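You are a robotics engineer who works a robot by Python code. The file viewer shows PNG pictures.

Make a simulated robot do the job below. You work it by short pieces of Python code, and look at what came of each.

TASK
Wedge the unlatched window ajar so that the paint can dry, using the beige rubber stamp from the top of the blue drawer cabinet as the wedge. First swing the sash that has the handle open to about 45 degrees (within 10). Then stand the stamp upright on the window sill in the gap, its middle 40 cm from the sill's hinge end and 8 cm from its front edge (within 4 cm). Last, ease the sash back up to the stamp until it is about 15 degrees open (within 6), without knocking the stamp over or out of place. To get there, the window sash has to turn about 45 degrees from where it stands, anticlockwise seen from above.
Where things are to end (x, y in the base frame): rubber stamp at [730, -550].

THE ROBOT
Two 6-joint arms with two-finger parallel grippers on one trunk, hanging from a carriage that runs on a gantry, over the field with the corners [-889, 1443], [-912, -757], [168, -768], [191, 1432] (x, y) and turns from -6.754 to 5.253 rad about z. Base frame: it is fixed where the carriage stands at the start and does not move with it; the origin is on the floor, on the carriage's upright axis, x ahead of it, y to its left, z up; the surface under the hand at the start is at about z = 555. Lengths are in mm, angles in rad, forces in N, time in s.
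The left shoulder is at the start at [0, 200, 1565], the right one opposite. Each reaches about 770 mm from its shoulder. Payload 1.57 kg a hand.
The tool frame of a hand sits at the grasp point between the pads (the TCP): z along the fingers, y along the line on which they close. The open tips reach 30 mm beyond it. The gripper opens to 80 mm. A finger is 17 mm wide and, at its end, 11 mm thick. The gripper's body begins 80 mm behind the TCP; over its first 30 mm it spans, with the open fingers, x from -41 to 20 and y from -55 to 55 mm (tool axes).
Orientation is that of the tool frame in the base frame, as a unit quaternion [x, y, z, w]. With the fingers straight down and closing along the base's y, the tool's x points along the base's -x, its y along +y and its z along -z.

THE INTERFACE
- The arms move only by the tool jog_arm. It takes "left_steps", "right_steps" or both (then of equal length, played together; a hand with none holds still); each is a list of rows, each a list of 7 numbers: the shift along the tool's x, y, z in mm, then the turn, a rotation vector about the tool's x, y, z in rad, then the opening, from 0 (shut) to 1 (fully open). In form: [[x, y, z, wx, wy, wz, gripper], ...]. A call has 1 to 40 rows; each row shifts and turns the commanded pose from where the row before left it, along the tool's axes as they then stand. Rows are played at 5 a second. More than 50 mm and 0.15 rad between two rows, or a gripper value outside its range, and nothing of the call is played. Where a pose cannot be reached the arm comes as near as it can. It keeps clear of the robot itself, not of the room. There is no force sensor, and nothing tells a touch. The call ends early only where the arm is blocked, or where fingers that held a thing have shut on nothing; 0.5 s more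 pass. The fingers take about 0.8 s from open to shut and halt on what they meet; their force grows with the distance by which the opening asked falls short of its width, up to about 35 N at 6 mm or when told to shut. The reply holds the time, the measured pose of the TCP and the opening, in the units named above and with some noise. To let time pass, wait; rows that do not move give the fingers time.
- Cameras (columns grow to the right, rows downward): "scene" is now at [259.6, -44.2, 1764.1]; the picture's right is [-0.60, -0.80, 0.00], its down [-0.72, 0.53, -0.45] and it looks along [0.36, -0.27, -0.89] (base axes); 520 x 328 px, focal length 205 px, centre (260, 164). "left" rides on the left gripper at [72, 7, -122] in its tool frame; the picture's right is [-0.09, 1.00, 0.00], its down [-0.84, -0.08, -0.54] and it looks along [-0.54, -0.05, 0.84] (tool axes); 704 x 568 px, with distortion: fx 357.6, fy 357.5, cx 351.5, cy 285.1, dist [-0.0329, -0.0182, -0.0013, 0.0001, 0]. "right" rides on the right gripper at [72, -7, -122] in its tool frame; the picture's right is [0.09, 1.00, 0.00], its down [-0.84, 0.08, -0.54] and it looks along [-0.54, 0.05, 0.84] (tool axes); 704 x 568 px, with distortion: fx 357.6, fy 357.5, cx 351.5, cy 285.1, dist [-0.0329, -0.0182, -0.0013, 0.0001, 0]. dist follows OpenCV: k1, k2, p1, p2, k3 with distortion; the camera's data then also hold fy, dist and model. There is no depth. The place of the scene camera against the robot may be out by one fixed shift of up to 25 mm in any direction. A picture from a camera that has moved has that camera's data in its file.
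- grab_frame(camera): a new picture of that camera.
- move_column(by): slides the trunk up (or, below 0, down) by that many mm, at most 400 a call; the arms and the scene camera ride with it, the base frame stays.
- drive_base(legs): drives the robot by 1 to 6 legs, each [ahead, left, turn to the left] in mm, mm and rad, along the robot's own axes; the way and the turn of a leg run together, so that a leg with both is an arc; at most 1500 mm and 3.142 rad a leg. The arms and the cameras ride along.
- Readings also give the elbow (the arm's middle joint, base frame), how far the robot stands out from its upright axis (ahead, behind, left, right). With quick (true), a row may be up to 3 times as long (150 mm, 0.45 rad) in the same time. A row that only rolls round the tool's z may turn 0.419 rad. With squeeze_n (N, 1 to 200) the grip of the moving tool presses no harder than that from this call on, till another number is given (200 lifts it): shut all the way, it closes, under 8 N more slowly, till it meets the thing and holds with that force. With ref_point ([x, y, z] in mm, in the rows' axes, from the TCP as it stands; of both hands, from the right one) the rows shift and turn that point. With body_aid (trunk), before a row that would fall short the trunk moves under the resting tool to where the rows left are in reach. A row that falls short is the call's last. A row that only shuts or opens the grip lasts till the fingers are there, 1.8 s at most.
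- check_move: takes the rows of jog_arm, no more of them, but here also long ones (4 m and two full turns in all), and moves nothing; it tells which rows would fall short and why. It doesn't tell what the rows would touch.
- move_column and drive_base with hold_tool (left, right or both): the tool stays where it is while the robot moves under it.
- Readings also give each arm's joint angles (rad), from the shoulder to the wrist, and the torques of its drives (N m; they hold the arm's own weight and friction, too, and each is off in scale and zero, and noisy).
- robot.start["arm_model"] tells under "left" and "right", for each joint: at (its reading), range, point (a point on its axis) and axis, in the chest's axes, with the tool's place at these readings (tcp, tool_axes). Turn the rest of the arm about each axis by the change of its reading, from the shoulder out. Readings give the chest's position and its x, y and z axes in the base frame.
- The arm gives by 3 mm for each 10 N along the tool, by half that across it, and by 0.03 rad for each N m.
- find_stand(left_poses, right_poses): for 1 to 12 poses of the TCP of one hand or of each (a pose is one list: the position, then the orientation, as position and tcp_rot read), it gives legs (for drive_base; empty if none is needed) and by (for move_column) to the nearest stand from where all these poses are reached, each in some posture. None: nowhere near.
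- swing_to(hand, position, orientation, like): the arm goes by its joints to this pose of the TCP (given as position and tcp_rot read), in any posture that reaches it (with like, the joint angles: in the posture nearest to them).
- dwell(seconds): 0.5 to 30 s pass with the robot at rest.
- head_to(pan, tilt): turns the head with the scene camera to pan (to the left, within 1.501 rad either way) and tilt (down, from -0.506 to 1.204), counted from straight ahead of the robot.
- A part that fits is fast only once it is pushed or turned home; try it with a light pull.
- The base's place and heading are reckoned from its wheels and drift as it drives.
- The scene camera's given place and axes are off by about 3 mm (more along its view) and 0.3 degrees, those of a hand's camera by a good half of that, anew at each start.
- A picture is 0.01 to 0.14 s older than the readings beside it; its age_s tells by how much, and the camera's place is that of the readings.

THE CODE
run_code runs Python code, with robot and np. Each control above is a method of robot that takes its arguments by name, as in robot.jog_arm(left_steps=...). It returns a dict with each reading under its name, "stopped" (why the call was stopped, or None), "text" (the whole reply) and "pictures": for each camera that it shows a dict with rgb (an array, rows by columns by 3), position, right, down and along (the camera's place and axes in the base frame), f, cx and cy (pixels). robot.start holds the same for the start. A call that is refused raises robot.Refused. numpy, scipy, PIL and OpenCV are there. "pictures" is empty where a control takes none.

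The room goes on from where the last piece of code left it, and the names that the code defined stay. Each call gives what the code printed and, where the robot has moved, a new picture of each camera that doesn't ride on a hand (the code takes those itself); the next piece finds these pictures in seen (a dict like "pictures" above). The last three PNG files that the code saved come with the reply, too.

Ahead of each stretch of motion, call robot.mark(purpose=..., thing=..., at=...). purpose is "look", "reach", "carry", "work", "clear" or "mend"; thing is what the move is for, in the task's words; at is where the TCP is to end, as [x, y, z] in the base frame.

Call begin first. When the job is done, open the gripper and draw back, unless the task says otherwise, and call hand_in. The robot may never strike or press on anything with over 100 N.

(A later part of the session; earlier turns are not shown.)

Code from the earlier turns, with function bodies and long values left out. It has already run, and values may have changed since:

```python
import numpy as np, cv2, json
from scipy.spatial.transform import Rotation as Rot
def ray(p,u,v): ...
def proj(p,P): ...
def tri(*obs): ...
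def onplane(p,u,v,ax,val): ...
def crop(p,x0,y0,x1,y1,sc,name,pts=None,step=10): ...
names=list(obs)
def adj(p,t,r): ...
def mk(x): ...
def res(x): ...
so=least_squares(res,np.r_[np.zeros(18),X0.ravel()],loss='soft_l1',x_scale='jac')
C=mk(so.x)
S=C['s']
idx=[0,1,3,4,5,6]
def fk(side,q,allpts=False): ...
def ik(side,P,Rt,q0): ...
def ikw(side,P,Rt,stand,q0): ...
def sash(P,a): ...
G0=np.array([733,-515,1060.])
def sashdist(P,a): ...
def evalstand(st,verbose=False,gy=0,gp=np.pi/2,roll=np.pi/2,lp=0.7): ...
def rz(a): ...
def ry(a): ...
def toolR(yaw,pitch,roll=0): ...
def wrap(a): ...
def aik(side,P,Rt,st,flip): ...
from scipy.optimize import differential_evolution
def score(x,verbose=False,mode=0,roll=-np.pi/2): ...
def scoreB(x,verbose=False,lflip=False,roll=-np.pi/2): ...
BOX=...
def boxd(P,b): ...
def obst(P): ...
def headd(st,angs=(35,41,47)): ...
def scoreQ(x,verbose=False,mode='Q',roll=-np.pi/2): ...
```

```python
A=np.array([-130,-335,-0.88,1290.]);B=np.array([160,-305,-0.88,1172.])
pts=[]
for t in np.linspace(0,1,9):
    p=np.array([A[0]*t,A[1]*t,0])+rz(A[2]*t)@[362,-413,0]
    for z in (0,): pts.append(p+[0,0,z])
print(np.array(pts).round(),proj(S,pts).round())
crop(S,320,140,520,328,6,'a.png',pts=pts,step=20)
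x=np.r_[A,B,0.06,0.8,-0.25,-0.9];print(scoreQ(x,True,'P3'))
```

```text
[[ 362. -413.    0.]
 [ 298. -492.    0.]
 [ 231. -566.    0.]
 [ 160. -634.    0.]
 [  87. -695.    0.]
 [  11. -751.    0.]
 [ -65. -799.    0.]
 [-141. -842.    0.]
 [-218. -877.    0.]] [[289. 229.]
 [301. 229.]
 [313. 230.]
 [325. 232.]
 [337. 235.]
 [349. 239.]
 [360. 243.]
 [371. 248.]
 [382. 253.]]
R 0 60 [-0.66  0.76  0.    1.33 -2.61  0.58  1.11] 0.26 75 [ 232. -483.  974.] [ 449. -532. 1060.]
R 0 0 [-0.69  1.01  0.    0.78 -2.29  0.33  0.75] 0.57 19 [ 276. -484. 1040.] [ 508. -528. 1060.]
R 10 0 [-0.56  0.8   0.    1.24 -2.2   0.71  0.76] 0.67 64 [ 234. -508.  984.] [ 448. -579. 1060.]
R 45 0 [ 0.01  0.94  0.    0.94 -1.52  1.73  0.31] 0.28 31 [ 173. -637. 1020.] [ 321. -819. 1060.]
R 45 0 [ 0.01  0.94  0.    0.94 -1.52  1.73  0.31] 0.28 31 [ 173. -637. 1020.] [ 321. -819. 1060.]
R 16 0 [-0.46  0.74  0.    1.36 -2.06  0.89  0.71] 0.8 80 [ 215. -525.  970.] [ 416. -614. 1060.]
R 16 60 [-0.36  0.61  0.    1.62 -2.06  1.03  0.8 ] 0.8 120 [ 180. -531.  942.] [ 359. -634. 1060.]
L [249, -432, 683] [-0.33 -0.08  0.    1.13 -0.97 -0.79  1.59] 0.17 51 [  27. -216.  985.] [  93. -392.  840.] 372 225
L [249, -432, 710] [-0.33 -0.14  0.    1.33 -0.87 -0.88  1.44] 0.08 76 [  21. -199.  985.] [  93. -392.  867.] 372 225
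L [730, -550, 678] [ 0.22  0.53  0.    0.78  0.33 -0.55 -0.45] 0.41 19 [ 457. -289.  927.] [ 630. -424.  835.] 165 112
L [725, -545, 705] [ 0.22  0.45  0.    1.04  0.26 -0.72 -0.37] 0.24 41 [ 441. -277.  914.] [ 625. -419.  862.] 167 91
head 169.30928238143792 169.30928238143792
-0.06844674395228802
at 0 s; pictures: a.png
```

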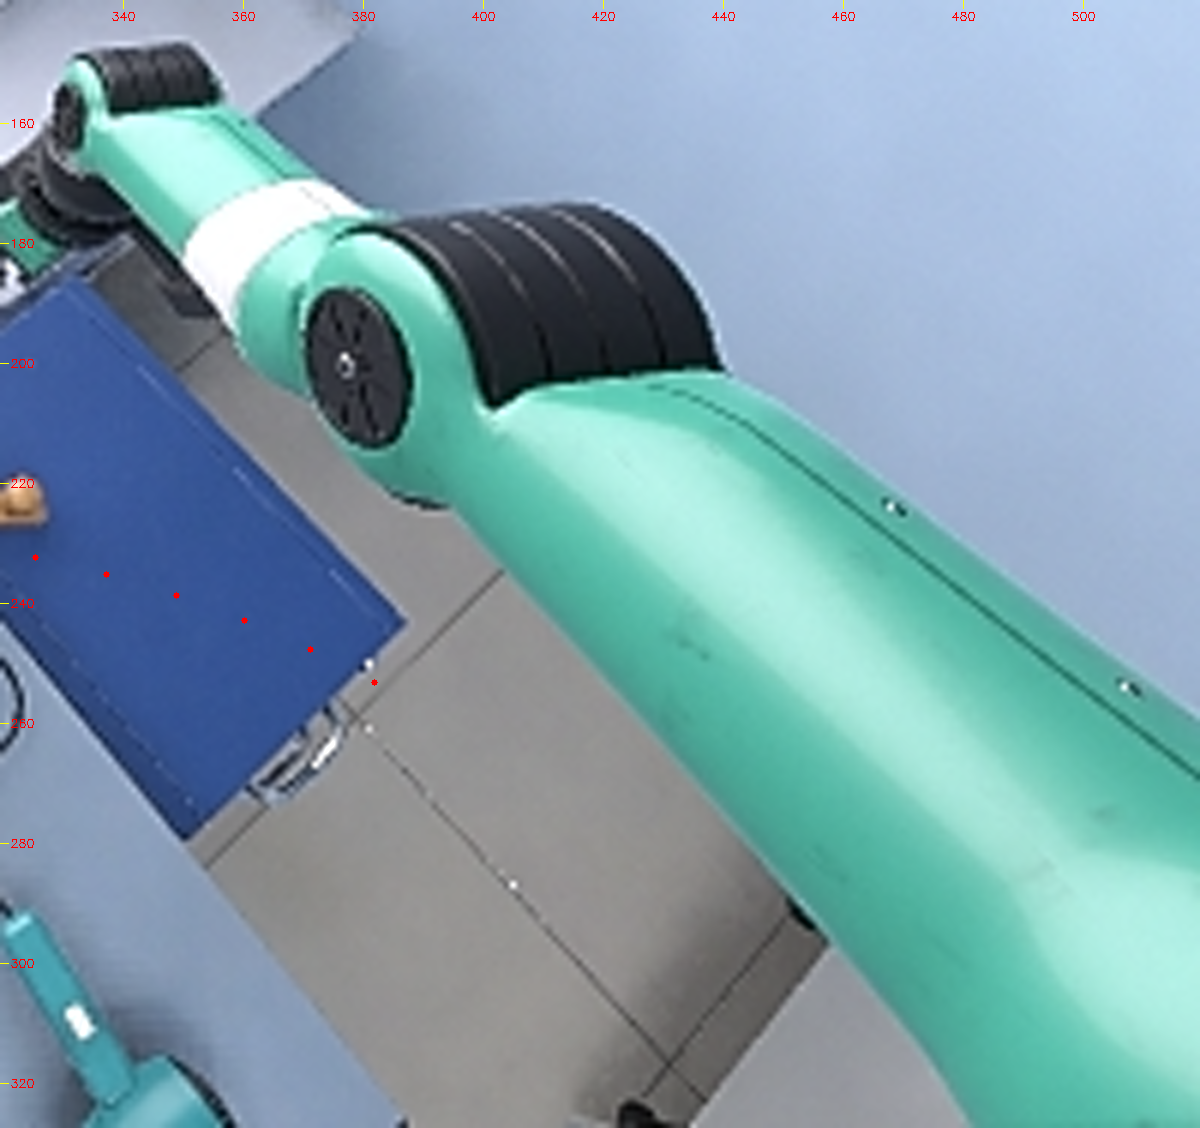

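```python
A=np.array([-165,-365,-0.88,1295.])
# leg that is an arc: chord -> body-frame way
th=A[2];V=np.array([[np.sin(th),-(1-np.cos(th))],[1-np.cos(th),np.sin(th)]])/th
leg=np.linalg.solve(V,A[:2]);print(leg)
for t in np.linspace(0.001,1,6):
    a=th*t;Vt=np.array([[np.sin(a),-(1-np.cos(a))],[1-np.cos(a),np.sin(a)]])/a;b=np.r_[Vt@leg*t,0]
    print(b.round(),(b+rz(a)@[362,-413,0]).round(),(b+rz(a)@[420,198,0]).round())
robot.mark(purpose='reach',thing='rubber stamp',at=[249,-432,685])
r=robot.drive_base(legs=[[float(leg[0]),float(leg[1]),float(th)]]);print(r['text'])
robot.mark(purpose='look',thing='rubber stamp and window sash',at=r['left_position'])
r=robot.head_to(pan=0.7,tilt=1.0);print(r['text']);last=r
```

```text
[   6.38801417 -413.73560501]
[ 0. -0.  0.] [ 362. -414.    0.] [420. 197.   0.]
[ -6. -83.   0.] [ 278. -553.    0.] [442.  38.   0.]
[ -26. -163.    0.] [ 171. -675.    0.] [ 436. -122.    0.]
[ -60. -238.    0.] [  44. -777.    0.] [ 402. -279.    0.]
[-107. -306.    0.] [ -99. -855.    0.] [ 341. -427.    0.]
[-165. -365.    0.] [-253. -907.    0.] [ 255. -563.    0.]
t: 2.7
left_position: [263.0, -551.3, 999.8]
left_tcp_rot: [0.422, 0.906, 0.0, 0.0]
left_gripper_width: 80.0
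left_joint angles: [0.0, 0.84, 0.0, 0.115, -0.002, -0.955, 0.0]
left_joint torques: [0.14, 11.18, 0.13, 2.45, 0.05, -0.03, -0.01]
left_elbow: [151.7, -419.1, 1388.3]
right_position: [-244.6, -900.2, 1000.7]
right_tcp_rot: [0.423, 0.906, 0.0, 0.0]
right_gripper_width: 80.0
right_joint angles: [0.534, 0.838, 0.0, 0.122, 0.0, -0.96, -0.534]
right_joint torques: [-0.35, 13.78, -0.05, 2.6, -0.07, 0.0, 0.07]
right_elbow: [-272.3, -731.7, 1386.4]
trunk travel left (down, up): [-565.0, 71.0]
robot x, y, heading: [-157.6, -358.9, -0.879]
stands out: [461.0, 94.0, 263.0, 468.0]
chest position: [-159.4, -356.4, 1565.2]
chest axes: [[0.6423, -0.7664, 0.0], [0.7664, 0.6423, 0.0003], [-0.0002, -0.0002, 1.0]]
head pan, tilt: [-0.639, 1.103]
t: 4.6
left_position: [262.9, -552.8, 998.8]
left_tcp_rot: [0.423, 0.906, 0.0, 0.0]
left_gripper_width: 80.0
left_joint angles: [0.0, 0.84, 0.0, 0.115, 0.0, -0.955, 0.0]
left_joint torques: [-0.04, 11.02, 0.13, 2.5, -0.05, -0.09, 0.06]
left_elbow: [151.7, -420.2, 1387.9]
right_position: [-244.8, -902.0, 1000.3]
right_tcp_rot: [0.424, 0.906, 0.001, 0.001]
right_gripper_width: 80.0
right_joint angles: [0.534, 0.838, 0.0, 0.124, 0.0, -0.96, -0.532]
right_joint torques: [-0.33, 13.51, -0.07, 2.86, -0.03, -0.08, 0.04]
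right_elbow: [-272.3, -731.7, 1386.4]
trunk travel left (down, up): [-565.0, 71.0]
robot x, y, heading: [-157.8, -359.3, -0.881]
stands out: [461.0, 94.0, 263.0, 468.0]
chest position: [-159.7, -356.9, 1565.2]
chest axes: [[0.6421, -0.7667, 0.0], [0.7667, 0.6421, 0.0], [0.0, 0.0, 1.0]]
head pan, tilt: [0.7, 1.0]
at 5 s; pictures: scene
```

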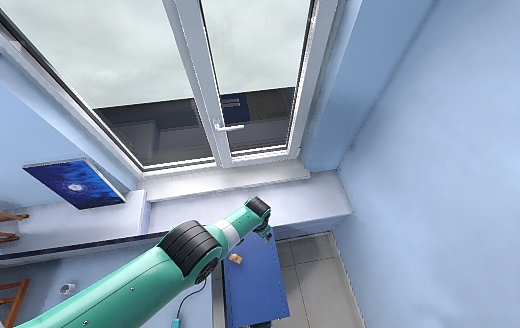

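```python
scene1=seen['scene'];print({k:v for k,v in scene1.items() if k!='rgb'})
left1=robot.grab_frame(camera='left')['pictures']['left'];print({k:v for k,v in left1.items() if k!='rgb'})
PTS=dict(zip(names,so.x[18:].reshape(-1,3)))
crop(left1,0,0,704,568,2,'a.png',pts=list(PTS.values()),step=40)
crop(scene1,190,100,330,280,7,'b.png')
crop(scene1,0,0,520,328,3,'c.png',pts=list(PTS.values()),step=40)
```

```text
{'position': array([  50. , -525.8, 1772.2]), 'right': array([-0.1732, -0.9849,  0.    ]), 'down': array([-0.8286,  0.1457, -0.5406]), 'along': array([ 0.5324, -0.0936, -0.8413]), 'f': 205.0, 'cx': 260.0, 'cy': 164.0, 'age_s': 0.037}
{'position': array([ 221.8, -492.8, 1122.5]), 'right': array([8.233e-01, 5.675e-01, 1.000e-04]), 'down': array([ 0.4773, -0.6924,  0.5411]), 'along': array([ 0.3072, -0.4454, -0.841 ]), 'f': 357.6, 'cx': 351.5, 'cy': 285.1, 'fy': 357.5, 'dist': array([-0.0329, -0.0182, -0.0013,  0.0001,  0.    ]), 'model': 'radial', 'age_s': 0.043}
at 5 s; pictures: a.png, b.png, c.png
```

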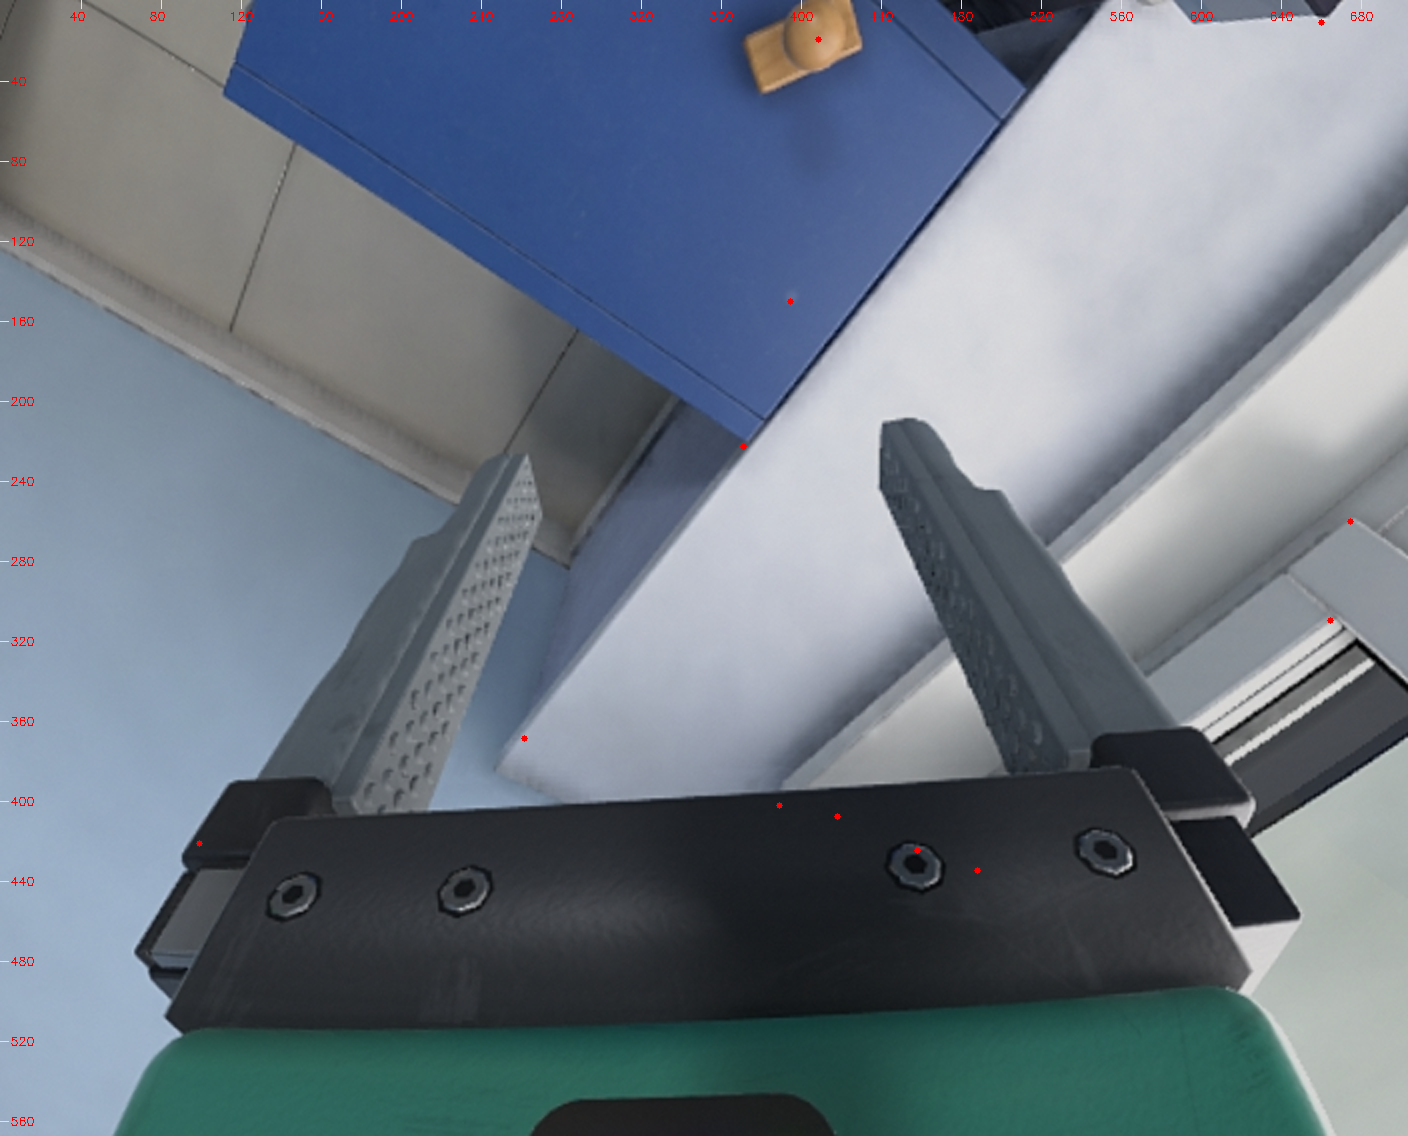

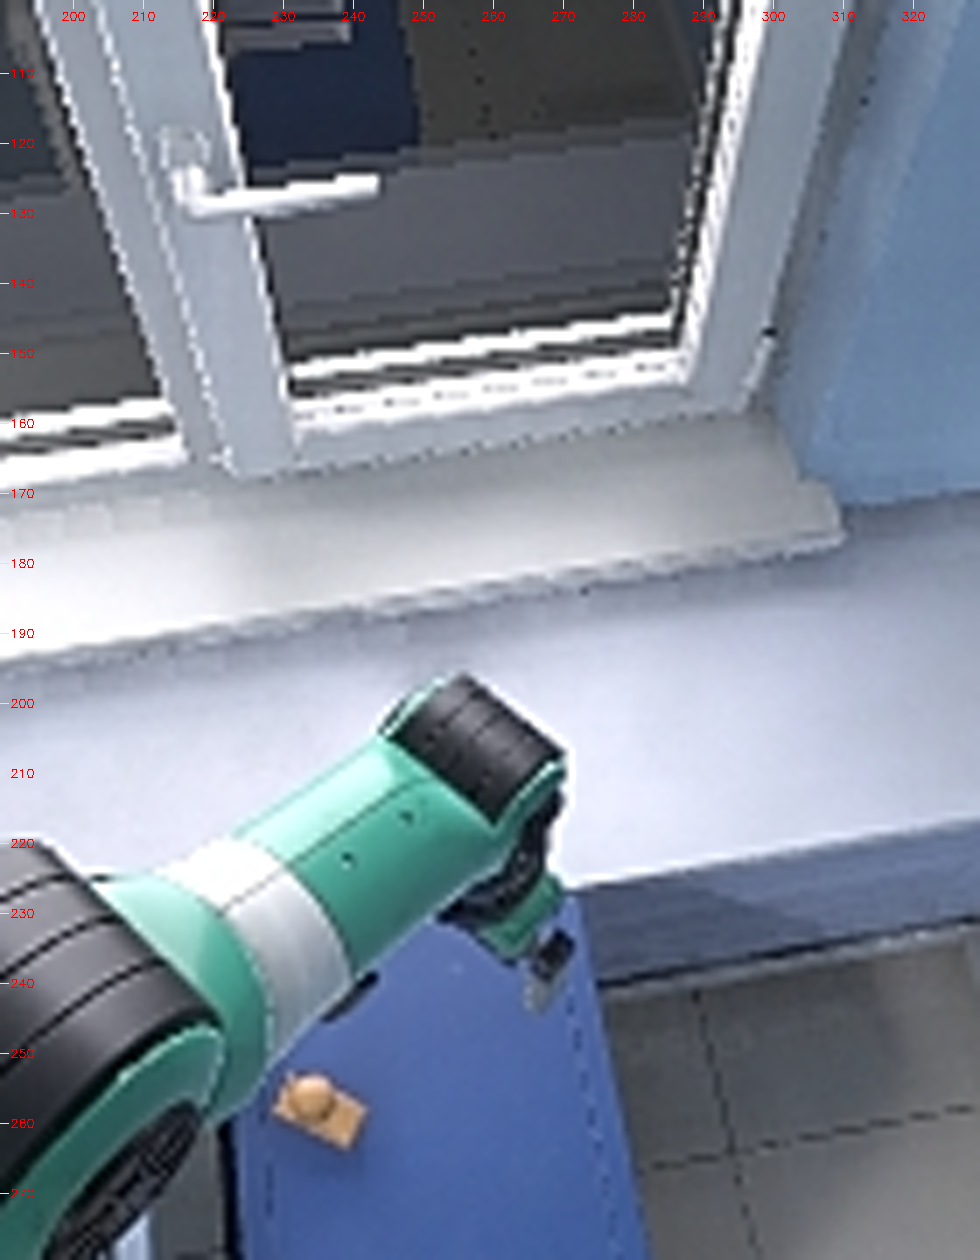

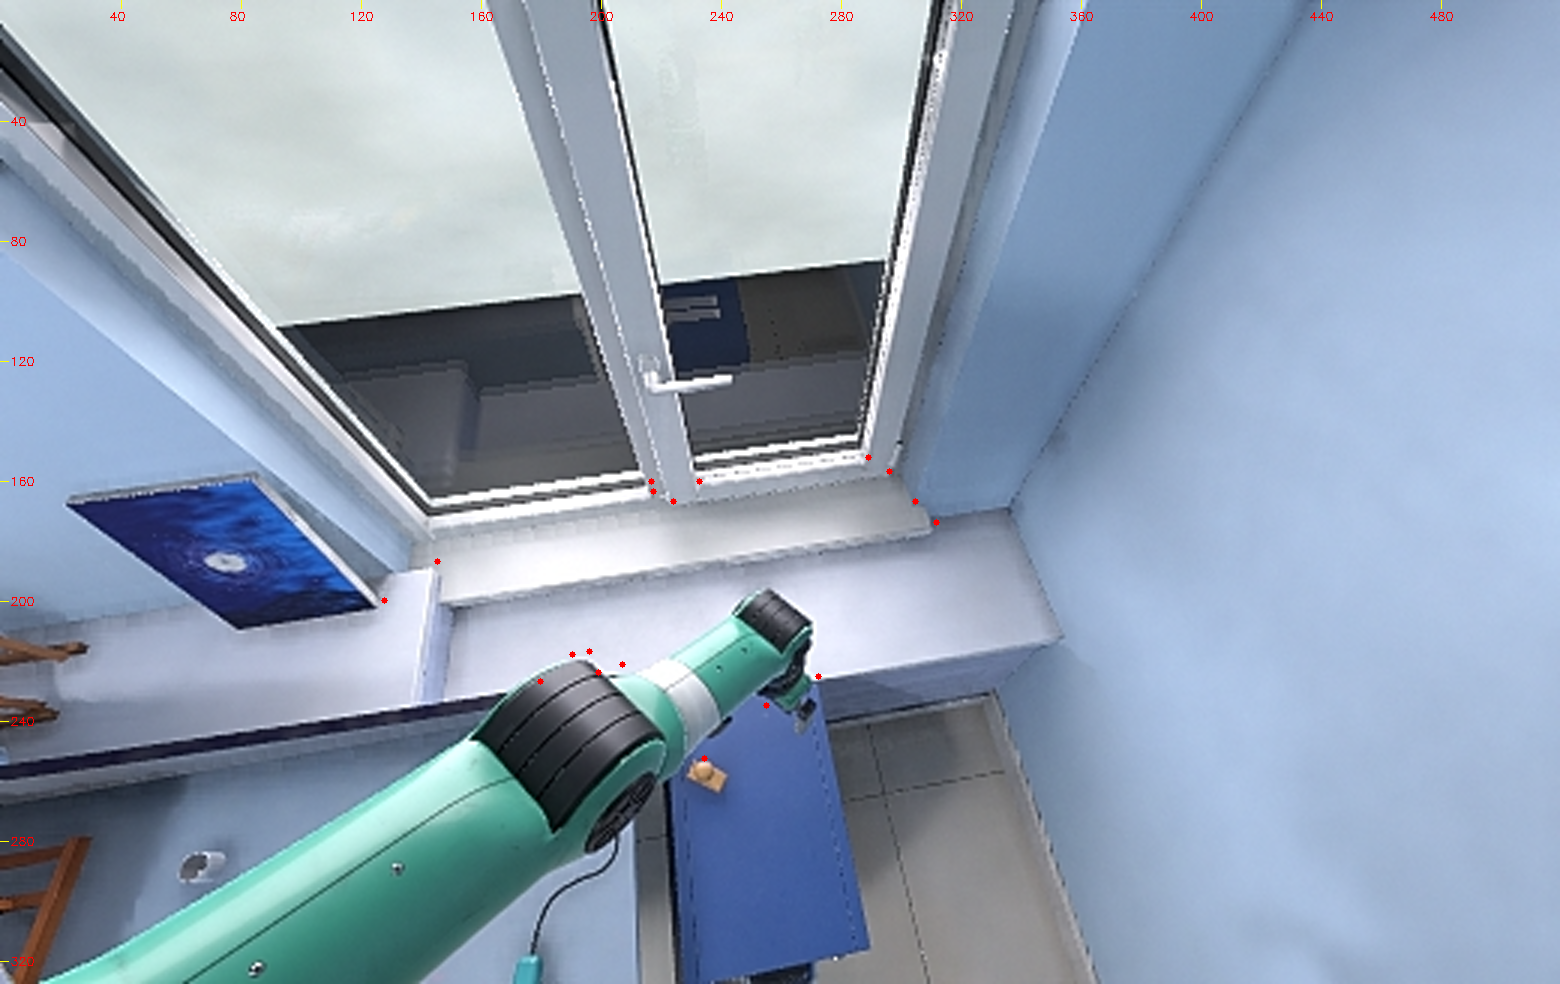

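```python
from scipy.spatial.transform import Slerp, RotationSpline
from scipy.interpolate import PchipInterpolator, CubicSpline
S1=adj(scene1,so.x[0:3],so.x[3:6])
print('tip',tri((S,292.5,100),(S1,243.7,126)),'root',tri((S,269,111.5),(S1,216.5,129)),'knob',tri((S1,233.9,256.2),(S,323.3,221.7),(C['r'],343.3,9.7),(left1,407.8,18.5)))
def pose(r,side): return np.array(r[side+'_position'],float),Rot.from_quat(r[side+'_tcp_rot']).as_matrix()
def stand(r):
    c=r['chest position'];ax=r['chest axes'][0];return np.array([c[0],c[1],np.arctan2(ax[1],ax[0]),c[2]])
def path(way,n=None,v=35,w=0.12,ease=True):
    # way: list of (P,R,g); a smooth curve through them
    P=np.array([x[0] for x in way],float);R=Rot.from_matrix([x[1] for x in way]);g=[x[2] for x in way]
    d=[max(np.linalg.norm(P[i+1]-P[i])/v,(R[i].inv()*R[i+1]).magnitude()/w,1e-3) for i in range(len(P)-1)]
    T=np.r_[0,np.cumsum(d)]
    if n is None: n=int(np.ceil(T[-1]*1.1))+(2 if ease else 0)
    wt=np.ones(n)
    if ease and n>=4: wt[0]=wt[-1]=.35;wt[1]=wt[-2]=.75
    u=np.minimum(np.cumsum(wt)/wt.sum()*T[-1],T[-1])
    Ps=PchipInterpolator(T,P)(u);Rs=Slerp(T,R)(u).as_matrix();gs=np.interp(u,T,g)
    return [(Ps[i],Rs[i],float(gs[i])) for i in range(n)]
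def rows(start,poses):
    P,R=start[:2];out=[]
    for p,r,g in poses:
        out.append([*map(float,R.T@(p-P)),*map(float,Rot.from_matrix(R.T@r).as_rotvec()),float(np.clip(g,0,1))]);P,R=p,r
    return out
def show(side,poses,st,flip):
    for p,r,g in poses:
        q,m,sl,pts=aik(side,p,r,st,flip);print(p.round(),q[idx].round(2),'m',round(m,2),'sl',round(sl),'el',pts[1].round(),round(obst(pts[1])))
stA=stand(last);stA2=stA.copy();stA2[3]=1295
LP=0.82;YP=-0.25;K=np.array([249,-432,686.]);Rp=toolR(YP,LP)
pre=K-70*Rp[:,2]+[0,0,25]
show('left',[(pre,Rp,1),(K,Rp,1),(K+[0,0,30],Rp,1)],stA2,False)
cur=pose(last,'left');pl=path([(*cur,1),(pre+[0,0,270],Rp,0.8)])
show('left',pl,stA,False);rl=rows(cur,pl)
print(robot.check_move(left_steps=rl)['text'])
GY=0.05;Rg=toolR(GY,np.pi/2,-np.pi/2)
qR=aik('right',G0-85*Rg[:,2],Rg,B,True)[0];p,R=fk('right',qR)
PR=rz(stA[2])@p+stA[[0,1,3]];RR=rz(stA[2])@R;print(qR.round(2),PR)
q0=np.array(last['right_joint angles'])
for t in np.linspace(0,1,6): print((rz(stA[2])@fk('right',q0+(qR-q0)*t)[0]+stA[[0,1,3]]).round())
```

```text
tip (array([ 728.9, -572.5, 1058.7]), [0.7, 0.7]) root (array([ 739.9, -447. , 1054.2]), [1.7, 1.7]) knob (array([ 247.6, -433.2,  685.4]), [2.5, 1.4, 1.1, 1.5])
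[ 199. -419.  759.] [-0.4  -0.32  1.67 -0.82 -1.02  1.35] m -0.06 sl 129 el [ -26. -167.  997.] 237
[ 249. -432.  686.] [-0.16 -0.09  1.12 -1.03 -0.65  1.52] m 0.31 sl 49 el [  -4. -233.  990.] 230
[ 249. -432.  716.] [-0.16 -0.16  1.34 -0.88 -0.74  1.32] m 0.22 sl 77 el [ -14. -216.  991.] 231
[ 261. -548. 1000.] [-0.01  0.61  0.62 -0.01 -1.2   0.03] m -0.24 sl 9 el [ 121. -383. 1336.] 514
[ 256. -538. 1002.] [-0.01  0.46  0.9  -0.03 -1.27  0.08] m -0.31 sl 28 el [  98. -356. 1309.] 495
[ 250. -525. 1005.] [-0.02  0.32  1.13 -0.07 -1.29  0.16] m -0.33 sl 51 el [  73. -328. 1288.] 486
[ 244. -512. 1008.] [-0.04  0.2   1.3  -0.11 -1.27  0.24] m -0.31 sl 71 el [  51. -303. 1275.] 485
[ 237. -499. 1011.] [-0.06  0.1   1.42 -0.16 -1.23  0.33] m -0.27 sl 89 el [  32. -280. 1267.] 489
[ 231. -486. 1014.] [-0.09  0.01  1.52 -0.23 -1.18  0.43] m -0.22 sl 104 el [  14. -258. 1263.] 495
[ 225. -473. 1017.] [-0.12 -0.08  1.59 -0.31 -1.12  0.56] m -0.16 sl 115 el [-1.000e+00 -2.380e+02  1.261e+03] 501
[ 219. -460. 1020.] [-0.17 -0.15  1.64 -0.41 -1.06  0.71] m -0.1 sl 124 el [ -13. -218. 1261.] 501
[ 212. -447. 1023.] [-0.23 -0.22  1.67 -0.53 -1.02  0.89] m -0.06 sl 128 el [ -22. -199. 1262.] 502
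[ 206. -434. 1026.] [-0.3  -0.28  1.68 -0.66 -1.    1.1 ] m -0.04 sl 130 el [ -26. -183. 1265.] 505
[ 202. -424. 1028.] [-0.36 -0.31  1.67 -0.77 -1.01  1.27] m -0.05 sl 129 el [ -27. -172. 1267.] 507
[ 199. -419. 1029.] [-0.4  -0.32  1.67 -0.82 -1.02  1.35] m -0.06 sl 128 el [ -26. -167. 1267.] 507
left hand would fall short: row 1, 2, 3, 4, 5, 6, 7, 8, 9, 10, 11, 12 (row 1: joint 3 at its end (1 is at the shoulder); short by 4.0 mm and 0.017 rad; another posture of the arm reaches the last pose; with body_aid the robot looks for a place from which the rows are in reach)
[-0.65  0.67  0.    1.49 -2.66  0.65  1.18] [ 329.70929597 -568.09633287 1453.24892181]
[-244. -901. 1001.]
[ -151. -1042.  1091.]
[   37. -1062.  1248.]
[ 216. -927. 1382.]
[ 312. -727. 1444.]
[ 330. -568. 1453.]
at 5 s; pictures: scene
```

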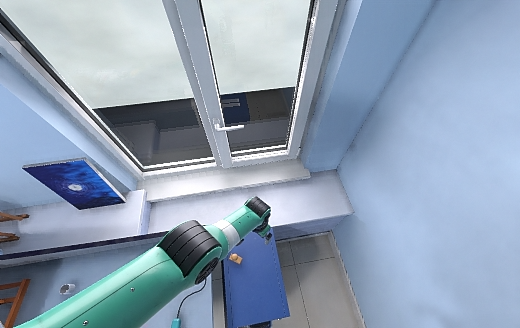

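```python
def fkw(side,q,st):
    p,R=fk(side,q);U,_,Vt=np.linalg.svd(R);return rz(st[2])@p+np.array(st)[[0,1,3]],rz(st[2])@U@Vt
def prof(n):
    wt=np.ones(n)
    if n>=4: wt[0]=wt[-1]=.35;wt[1]=wt[-2]=.75
    return np.cumsum(wt)/wt.sum()
def jpath(side,qs,st,cur,q0,gs,us):
    # joint path as poses; the small model offset at the start fades out
    p0,R0=fkw(side,q0,st);dp=cur[0]-p0;dr=Rot.from_matrix(cur[1]@R0.T).as_rotvec();out=[]
    for q,g,u in zip(qs,gs,us):
        p,R=fkw(side,q,st);out.append((p+dp*(1-u),Rot.from_rotvec(dr*(1-u)).as_matrix()@R,g))
    return out
stA2[3]=1305
K=np.array([248,-433,685.])
pre=K-45*Rp[:,2]+[0,0,35]
qL=aik('left',pre,Rp,stA2,False)[0];print(qL.round(2));show('left',[(K,Rp,1)],stA2,False)
n=21;us=prof(n)
qL0=np.array(last['left_joint angles']);qR0=np.array(last['right_joint angles'])
curL=pose(last,'left');curR=pose(last,'right')
pl=jpath('left',[qL0+(qL-qL0)*u for u in us],stA,curL,qL0,1-0.15*us,us)
eu,el_=qR[5]*np.cos(qR[4]),-qR[5]*np.sin(qR[4])
up=PchipInterpolator([0,.38,.52,.66,.83,1],[-.96,0,.27,.13,-.22,eu]);lf=PchipInterpolator([0,.38,.44,.54,.68,.83,1],[0,0,0,.1,.28,.34,el_])
el4=PchipInterpolator([0,.45,.6,1],[0,.12,.33,1])
qs=[]
for u in us:
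    q=qR0+(qR-qR0)*u;q[3]=qR0[3]+(qR[3]-qR0[3])*el4(u);tot=q[4]+q[6]
    if u<=.44: q[4]=0;q[5]=up(u)
    else: q[4]=-np.arctan2(lf(u),up(u));q[5]=np.hypot(lf(u),up(u))
    q[6]=tot-q[4];qs.append(q)
pr=jpath('right',qs,stA,curR,qR0,1-0.25*us,us)
rl=rows(curL,pl);rr=rows(curR,pr)
for q,p,a,b in zip(qs,pr,rr,pl): print(q[idx].round(2),p[0].round(),round(np.linalg.norm(a[:3])),round(np.linalg.norm(a[3:6]),2),b[0].round())
def toA(P,R): return (rz(stA[2]-B[2])@(P-B[[0,1,3]])+stA[[0,1,3]],rz(stA[2]-B[2])@R,.75)
ext=[toA(sash(G0,a),toolR(np.radians(a)+GY,np.pi/2,-np.pi/2)) for a in(0,8,16,24,32,40,46)]
print(robot.check_move(right_steps=rows(curR,pr+ext),left_steps=rl+[[0,0,0,0,0,0,.85]]*len(ext))['text'])
```

```text
[-0.31 -0.27  0.    1.55 -0.84 -0.91  1.34]
[ 248. -433.  685.] [-0.17 -0.06  1.02 -1.1  -0.62  1.62] m 0.34 sl 39 el [ 1.000e+00 -2.420e+02  1.001e+03] 241
[ 0.51  0.84  0.12  0.   -0.91 -0.55] [-234. -911.  999.] 14 0.06 [ 263. -552.  995.]
[ 0.47  0.83  0.13  0.   -0.79 -0.59] [-209. -928. 1000.] 30 0.14 [ 262. -549.  987.]
[ 0.4   0.82  0.13  0.   -0.65 -0.64] [-174. -949. 1005.] 42 0.18 [ 260. -545.  977.]
[ 0.34  0.81  0.15  0.   -0.51 -0.69] [-135. -966. 1015.] 43 0.18 [ 258. -540.  969.]
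[ 0.28  0.8   0.16  0.   -0.38 -0.74] [ -95. -979. 1030.] 45 0.18 [ 256. -536.  961.]
[ 0.22  0.79  0.18  0.   -0.26 -0.78] [ -54. -987. 1049.] 46 0.17 [ 254. -530.  955.]
[ 0.16  0.79  0.21  0.   -0.14 -0.83] [ -12. -989. 1071.] 48 0.17 [ 252. -525.  950.]
[ 0.1   0.78  0.24  0.   -0.02 -0.88] [  30. -986. 1097.] 49 0.17 [ 250. -519.  947.]
[ 0.04  0.77  0.27  0.    0.1  -0.93] [  71. -978. 1128.] 52 0.18 [ 247. -512.  944.]
[-0.03  0.76  0.31 -0.08  0.22 -0.9 ] [ 114. -962. 1166.] 59 0.19 [ 244. -505.  943.]
[-0.09  0.75  0.41 -0.3   0.28 -0.73] [ 163. -936. 1211.] 72 0.19 [ 242. -498.  944.]
[-0.15  0.74  0.53 -0.57  0.28 -0.52] [ 208. -902. 1249.] 69 0.16 [ 239. -491.  945.]
[-0.21  0.73  0.64 -0.93  0.28 -0.2 ] [ 247. -858. 1278.] 65 0.15 [ 236. -483.  948.]
[-0.27  0.73  0.75 -1.24  0.3   0.06] [ 277. -814. 1305.] 60 0.13 [ 233. -476.  953.]
[-0.33  0.72  0.86 -1.59  0.31  0.36] [ 301. -772. 1327.] 53 0.11 [ 230. -468.  959.]
[-0.4   0.71  0.98 -1.93  0.36  0.65] [ 318. -729. 1348.] 51 0.11 [ 227. -459.  966.]
[-0.46  0.7   1.1  -2.18  0.41  0.85] [ 330. -688. 1371.] 49 0.1 [ 225. -451.  975.]
[-0.52  0.69  1.22 -2.37  0.48  0.99] [ 336. -648. 1396.] 48 0.09 [ 222. -443.  985.]
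[-0.58  0.68  1.35 -2.52  0.56  1.09] [ 336. -609. 1423.] 47 0.08 [ 219. -434.  997.]
[-0.63  0.68  1.44 -2.62  0.62  1.16] [ 332. -581. 1443.] 35 0.06 [ 217. -428. 1006.]
[-0.65  0.67  1.49 -2.66  0.65  1.18] [ 330. -568. 1453.] 16 0.02 [ 216. -425. 1011.]
left hand would fall short: row 7, 8, 9, 10, 11, 12, 13, 14, 15, 16, 17, 18, 19, 20, 21, 22, 23, 24, 25, 26, 27, 28 (row 7: joint 3 at its end (1 is at the shoulder); short by 8.0 mm and 0.07 rad; another posture of the arm reaches the last pose; with body_aid the robot looks for a place from which the rows are in reach)
right hand would fall short: row 12, 13, 14, 15, 16, 17, 18, 19, 20, 21, 22, 23, 24, 25, 26, 27, 28 (row 12: joint 3 at its end (1 is at the shoulder); short by 23.0 mm and 0.052 rad; another posture of the arm reaches the last pose; with body_aid the robot looks for a place from which the rows are in reach)
at 5 s; pictures: scene
```

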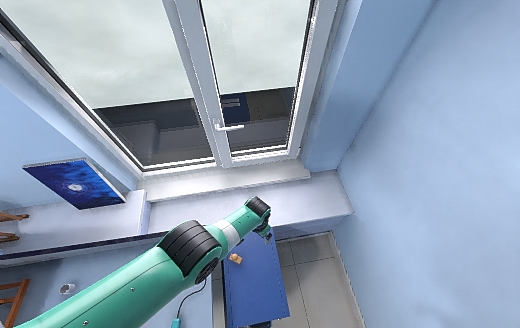

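```python
stA2[3]=1315;dz=1565.2-1315
pre=K-55*Rp[:,2]+[0,0,15]
show('left',[(pre,Rp,1),(K,Rp,1)],stA2,False)
qL=aik('left',pre,Rp,stA2,False)[0]
quat=lambda R:[float(x) for x in Rot.from_matrix(R).as_quat()]
fl=lambda v:[float(x) for x in v]
robot.mark(purpose='reach',thing='rubber stamp',at=fl(K))
r=robot.swing_to(hand='left',position=fl(pre+[0,0,dz]),orientation=quat(Rp),like=fl(qL));print(r['text']);last=r
robot.mark(purpose='reach',thing='window sash handle',at=fl(G0))
r=robot.swing_to(hand='right',position=fl(PR),orientation=quat(RR),like=fl(qR));print(r['text']);last=r
left2=robot.grab_frame(camera='left')['pictures']['left'];right2=robot.grab_frame(camera='right')['pictures']['right']
crop(left2,0,0,704,568,2,'a.png',pts=list(PTS.values()),step=40)
crop(right2,0,0,704,568,2,'b.png',pts=list(PTS.values())+[G0],step=40)
```

```text
[ 209. -423.  738.] [-0.35 -0.24  1.42 -0.91 -0.87  1.48] m 0.09 sl 88 el [ -21. -191. 1013.] 253
[ 248. -433.  685.] [-0.17 -0.02  0.92 -1.18 -0.6   1.72] m 0.36 sl 29 el [   7. -252. 1011.] 251
t: 7.2
left_position: [208.0, -423.3, 988.0]
left_tcp_rot: [0.115, 0.911, -0.047, 0.394]
left_gripper_width: 80.0
left_joint angles: [-0.342, -0.243, 0.0, 1.421, -0.902, -0.871, 1.461]
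left_joint torques: [-0.39, 1.56, -0.01, 3.96, -0.65, -0.09, 0.09]
left_elbow: [-20.6, -193.4, 1263.4]
right_position: [-244.8, -901.9, 1000.3]
right_tcp_rot: [0.424, 0.906, 0.001, 0.001]
right_gripper_width: 80.0
right_joint angles: [0.534, 0.841, 0.0, 0.115, 0.0, -0.956, -0.534]
right_joint torques: [-0.43, 13.91, 0.0, 2.32, -0.06, 0.04, 0.07]
right_elbow: [-273.5, -730.8, 1388.9]
trunk travel left (down, up): [-565.0, 71.0]
robot x, y, heading: [-157.8, -359.3, -0.881]
stands out: [412.0, 107.0, 298.0, 468.0]
chest position: [-159.7, -356.9, 1565.0]
chest axes: [[0.6421, -0.7667, 0.0], [0.7667, 0.6421, 0.0], [0.0, 0.0, 1.0]]
head pan, tilt: [0.7, 1.0]
t: 11.3
left_position: [209.2, -424.0, 988.1]
left_tcp_rot: [0.115, 0.91, -0.052, 0.395]
left_gripper_width: 80.0
left_joint angles: [-0.335, -0.243, 0.0, 1.414, -0.906, -0.857, 1.47]
left_joint torques: [-0.02, 1.79, 0.14, 3.68, -0.58, -0.01, 0.04]
left_elbow: [-22.9, -190.5, 1264.6]
right_position: [328.1, -569.3, 1453.2]
right_tcp_rot: [0.515, -0.487, 0.485, -0.512]
right_gripper_width: 80.0
right_joint angles: [-0.651, 0.674, 0.0, 1.494, -2.674, 0.653, 1.187]
right_joint torques: [-0.5, 14.99, -0.04, 4.92, 0.07, -0.89, 0.05]
right_elbow: [-103.0, -534.0, 1349.2]
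trunk travel left (down, up): [-565.0, 71.0]
robot x, y, heading: [-157.8, -359.3, -0.881]
stands out: [500.0, 107.0, 299.0, 288.0]
chest position: [-159.7, -359.7, 1566.4]
chest axes: [[0.6421, -0.7667, 0.0], [0.7667, 0.6421, 0.0], [0.0, 0.0, 1.0]]
head pan, tilt: [0.7, 1.0]
at 11 s; pictures: scene, a.png, b.png
```

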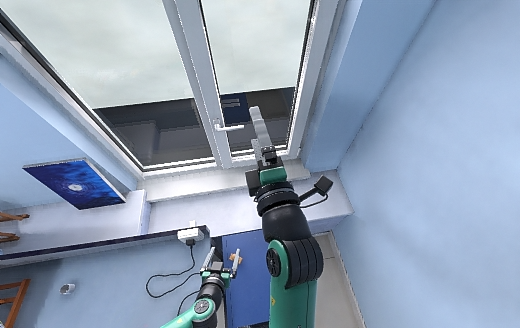

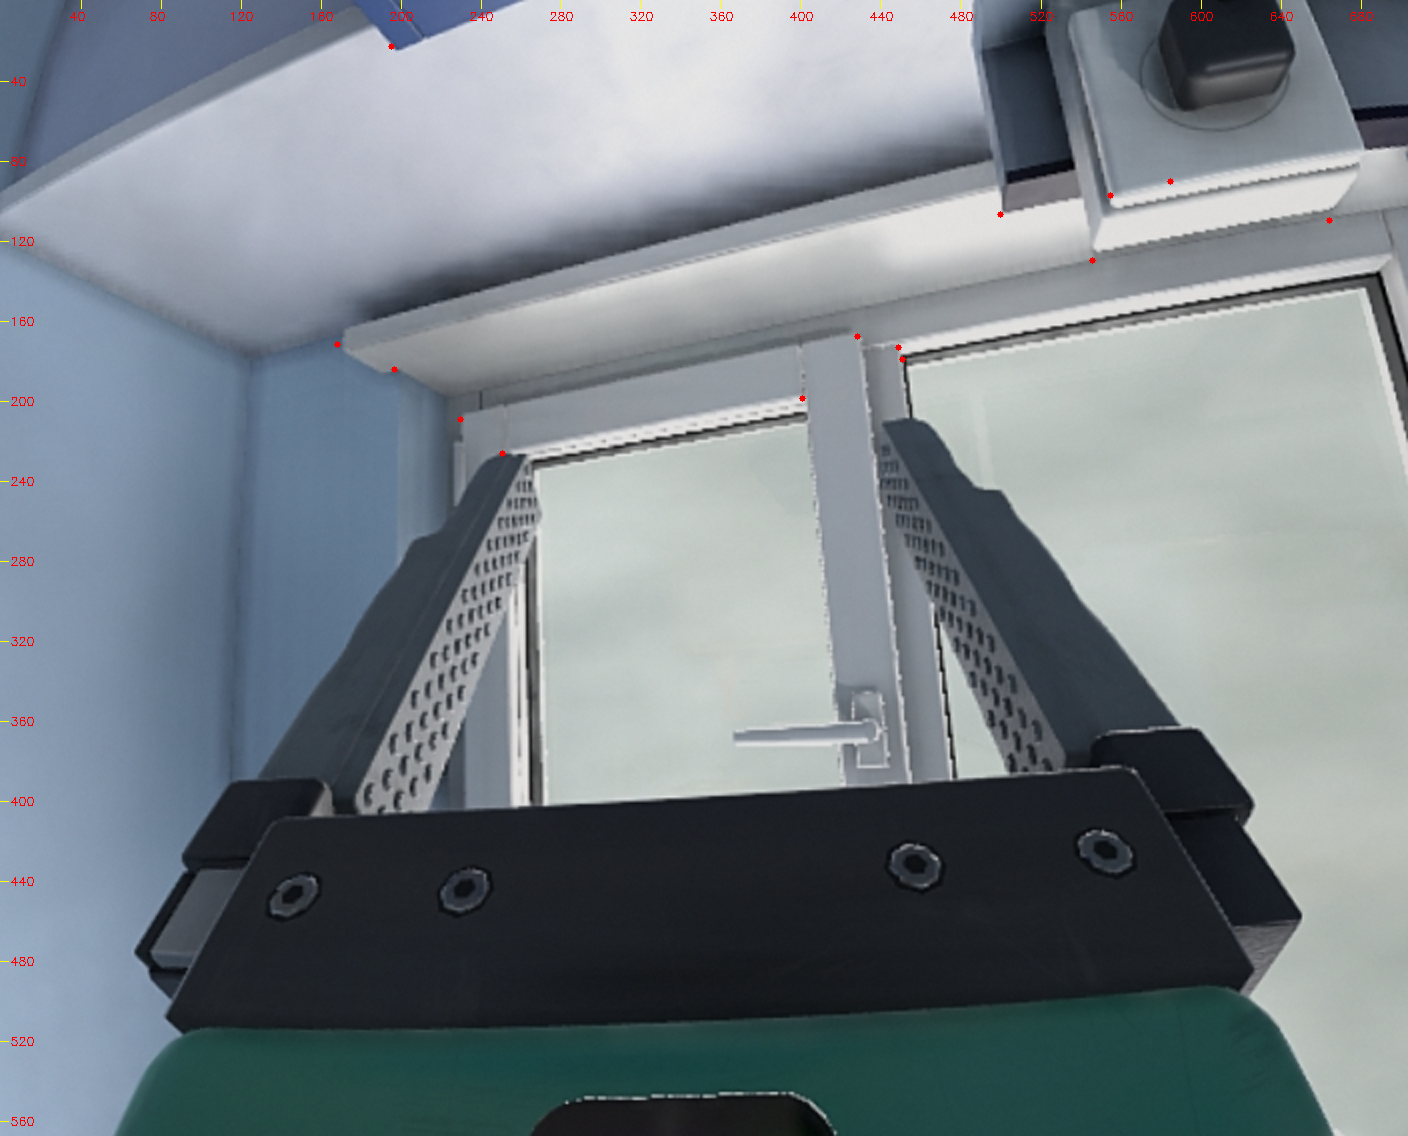

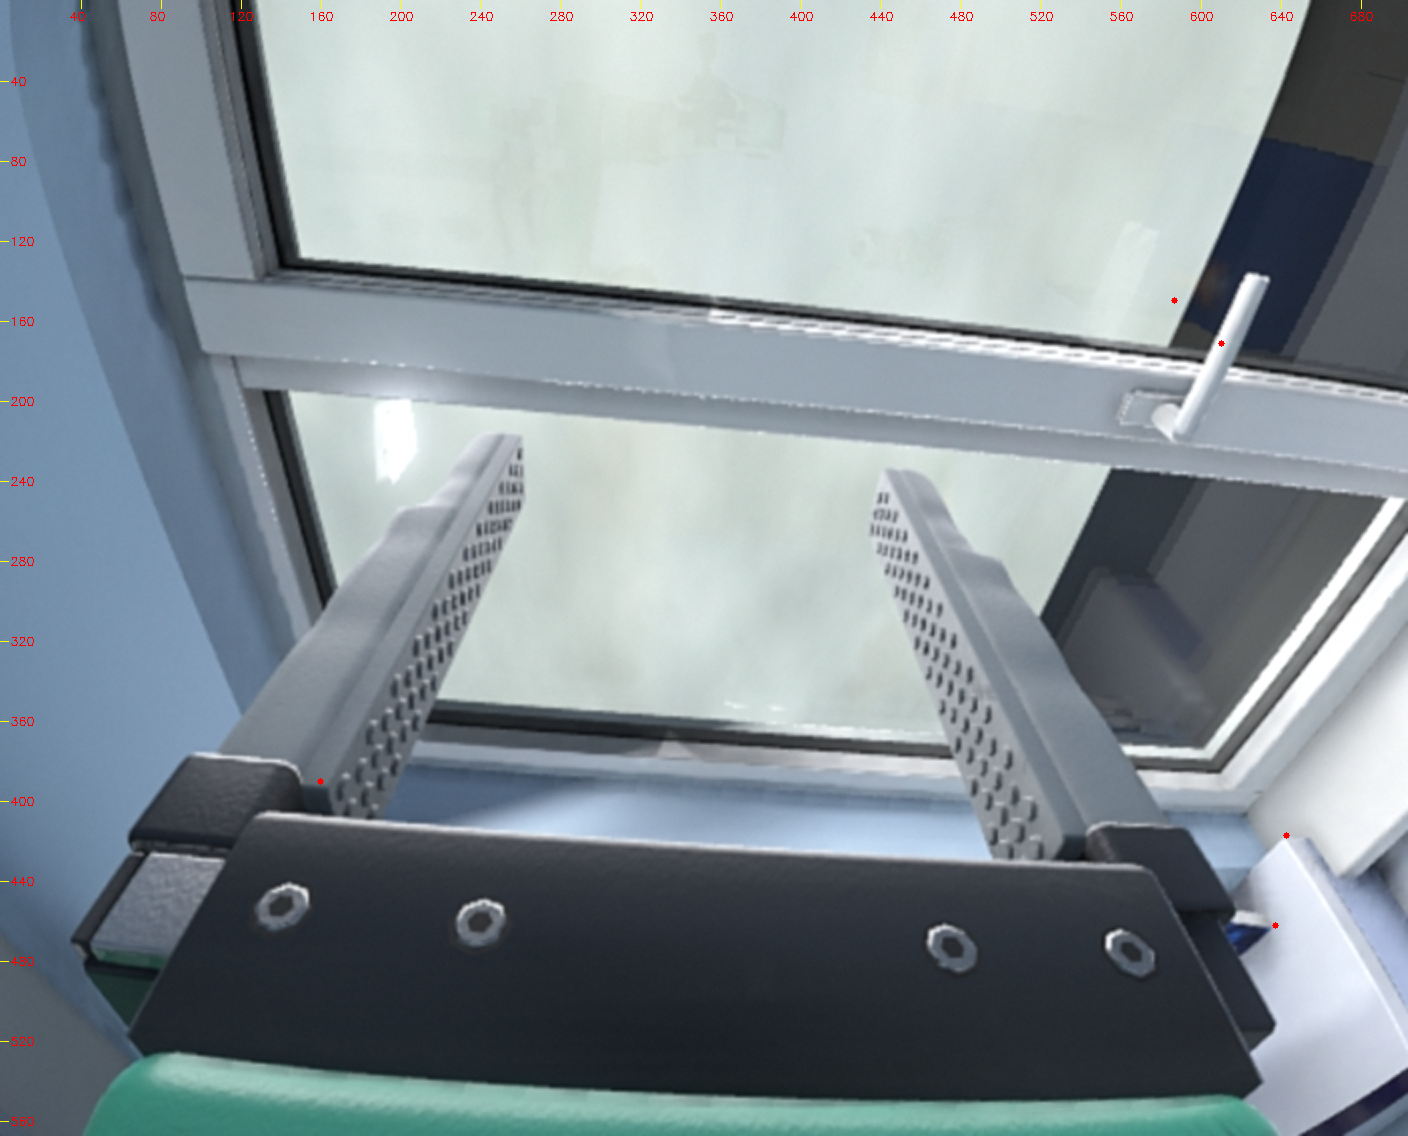

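```python
robot.mark(purpose='reach',thing='rubber stamp',at=fl(K))
r=robot.move_column(by=-250);print(r['text']);last=r
left3=robot.grab_frame(camera='left')['pictures']['left'];right3=robot.grab_frame(camera='right')['pictures']['right']
crop(left3,0,0,704,568,2,'a.png',pts=list(PTS.values())+[K],step=40)
crop(right3,0,0,704,568,2,'b.png',pts=[G0],step=40)
```

```text
t: 14.9
left_position: [208.3, -424.4, 738.3]
left_tcp_rot: [0.114, 0.91, -0.051, 0.395]
left_gripper_width: 80.0
left_joint angles: [-0.337, -0.244, 0.0, 1.419, -0.906, -0.86, 1.468]
left_joint torques: [-0.09, 2.37, 0.09, 3.41, -0.65, 0.08, 0.09]
left_elbow: [-23.4, -189.5, 1013.5]
right_position: [328.0, -567.4, 1204.5]
right_tcp_rot: [0.515, -0.487, 0.485, -0.512]
right_gripper_width: 80.0
right_joint angles: [-0.651, 0.674, 0.0, 1.494, -2.676, 0.654, 1.189]
right_joint torques: [-0.56, 13.66, 0.25, 4.37, 0.2, -1.04, -0.03]
right_elbow: [-101.9, -534.3, 1100.3]
trunk travel left (down, up): [-315.0, 321.0]
robot x, y, heading: [-157.8, -359.3, -0.881]
stands out: [500.0, 108.0, 299.0, 288.0]
chest position: [-160.2, -358.0, 1315.3]
chest axes: [[0.6421, -0.7667, 0.0], [0.7667, 0.6421, 0.0], [0.0, 0.0, 1.0]]
head pan, tilt: [0.7, 1.0]
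at 15 s; pictures: scene, a.png, b.png
```

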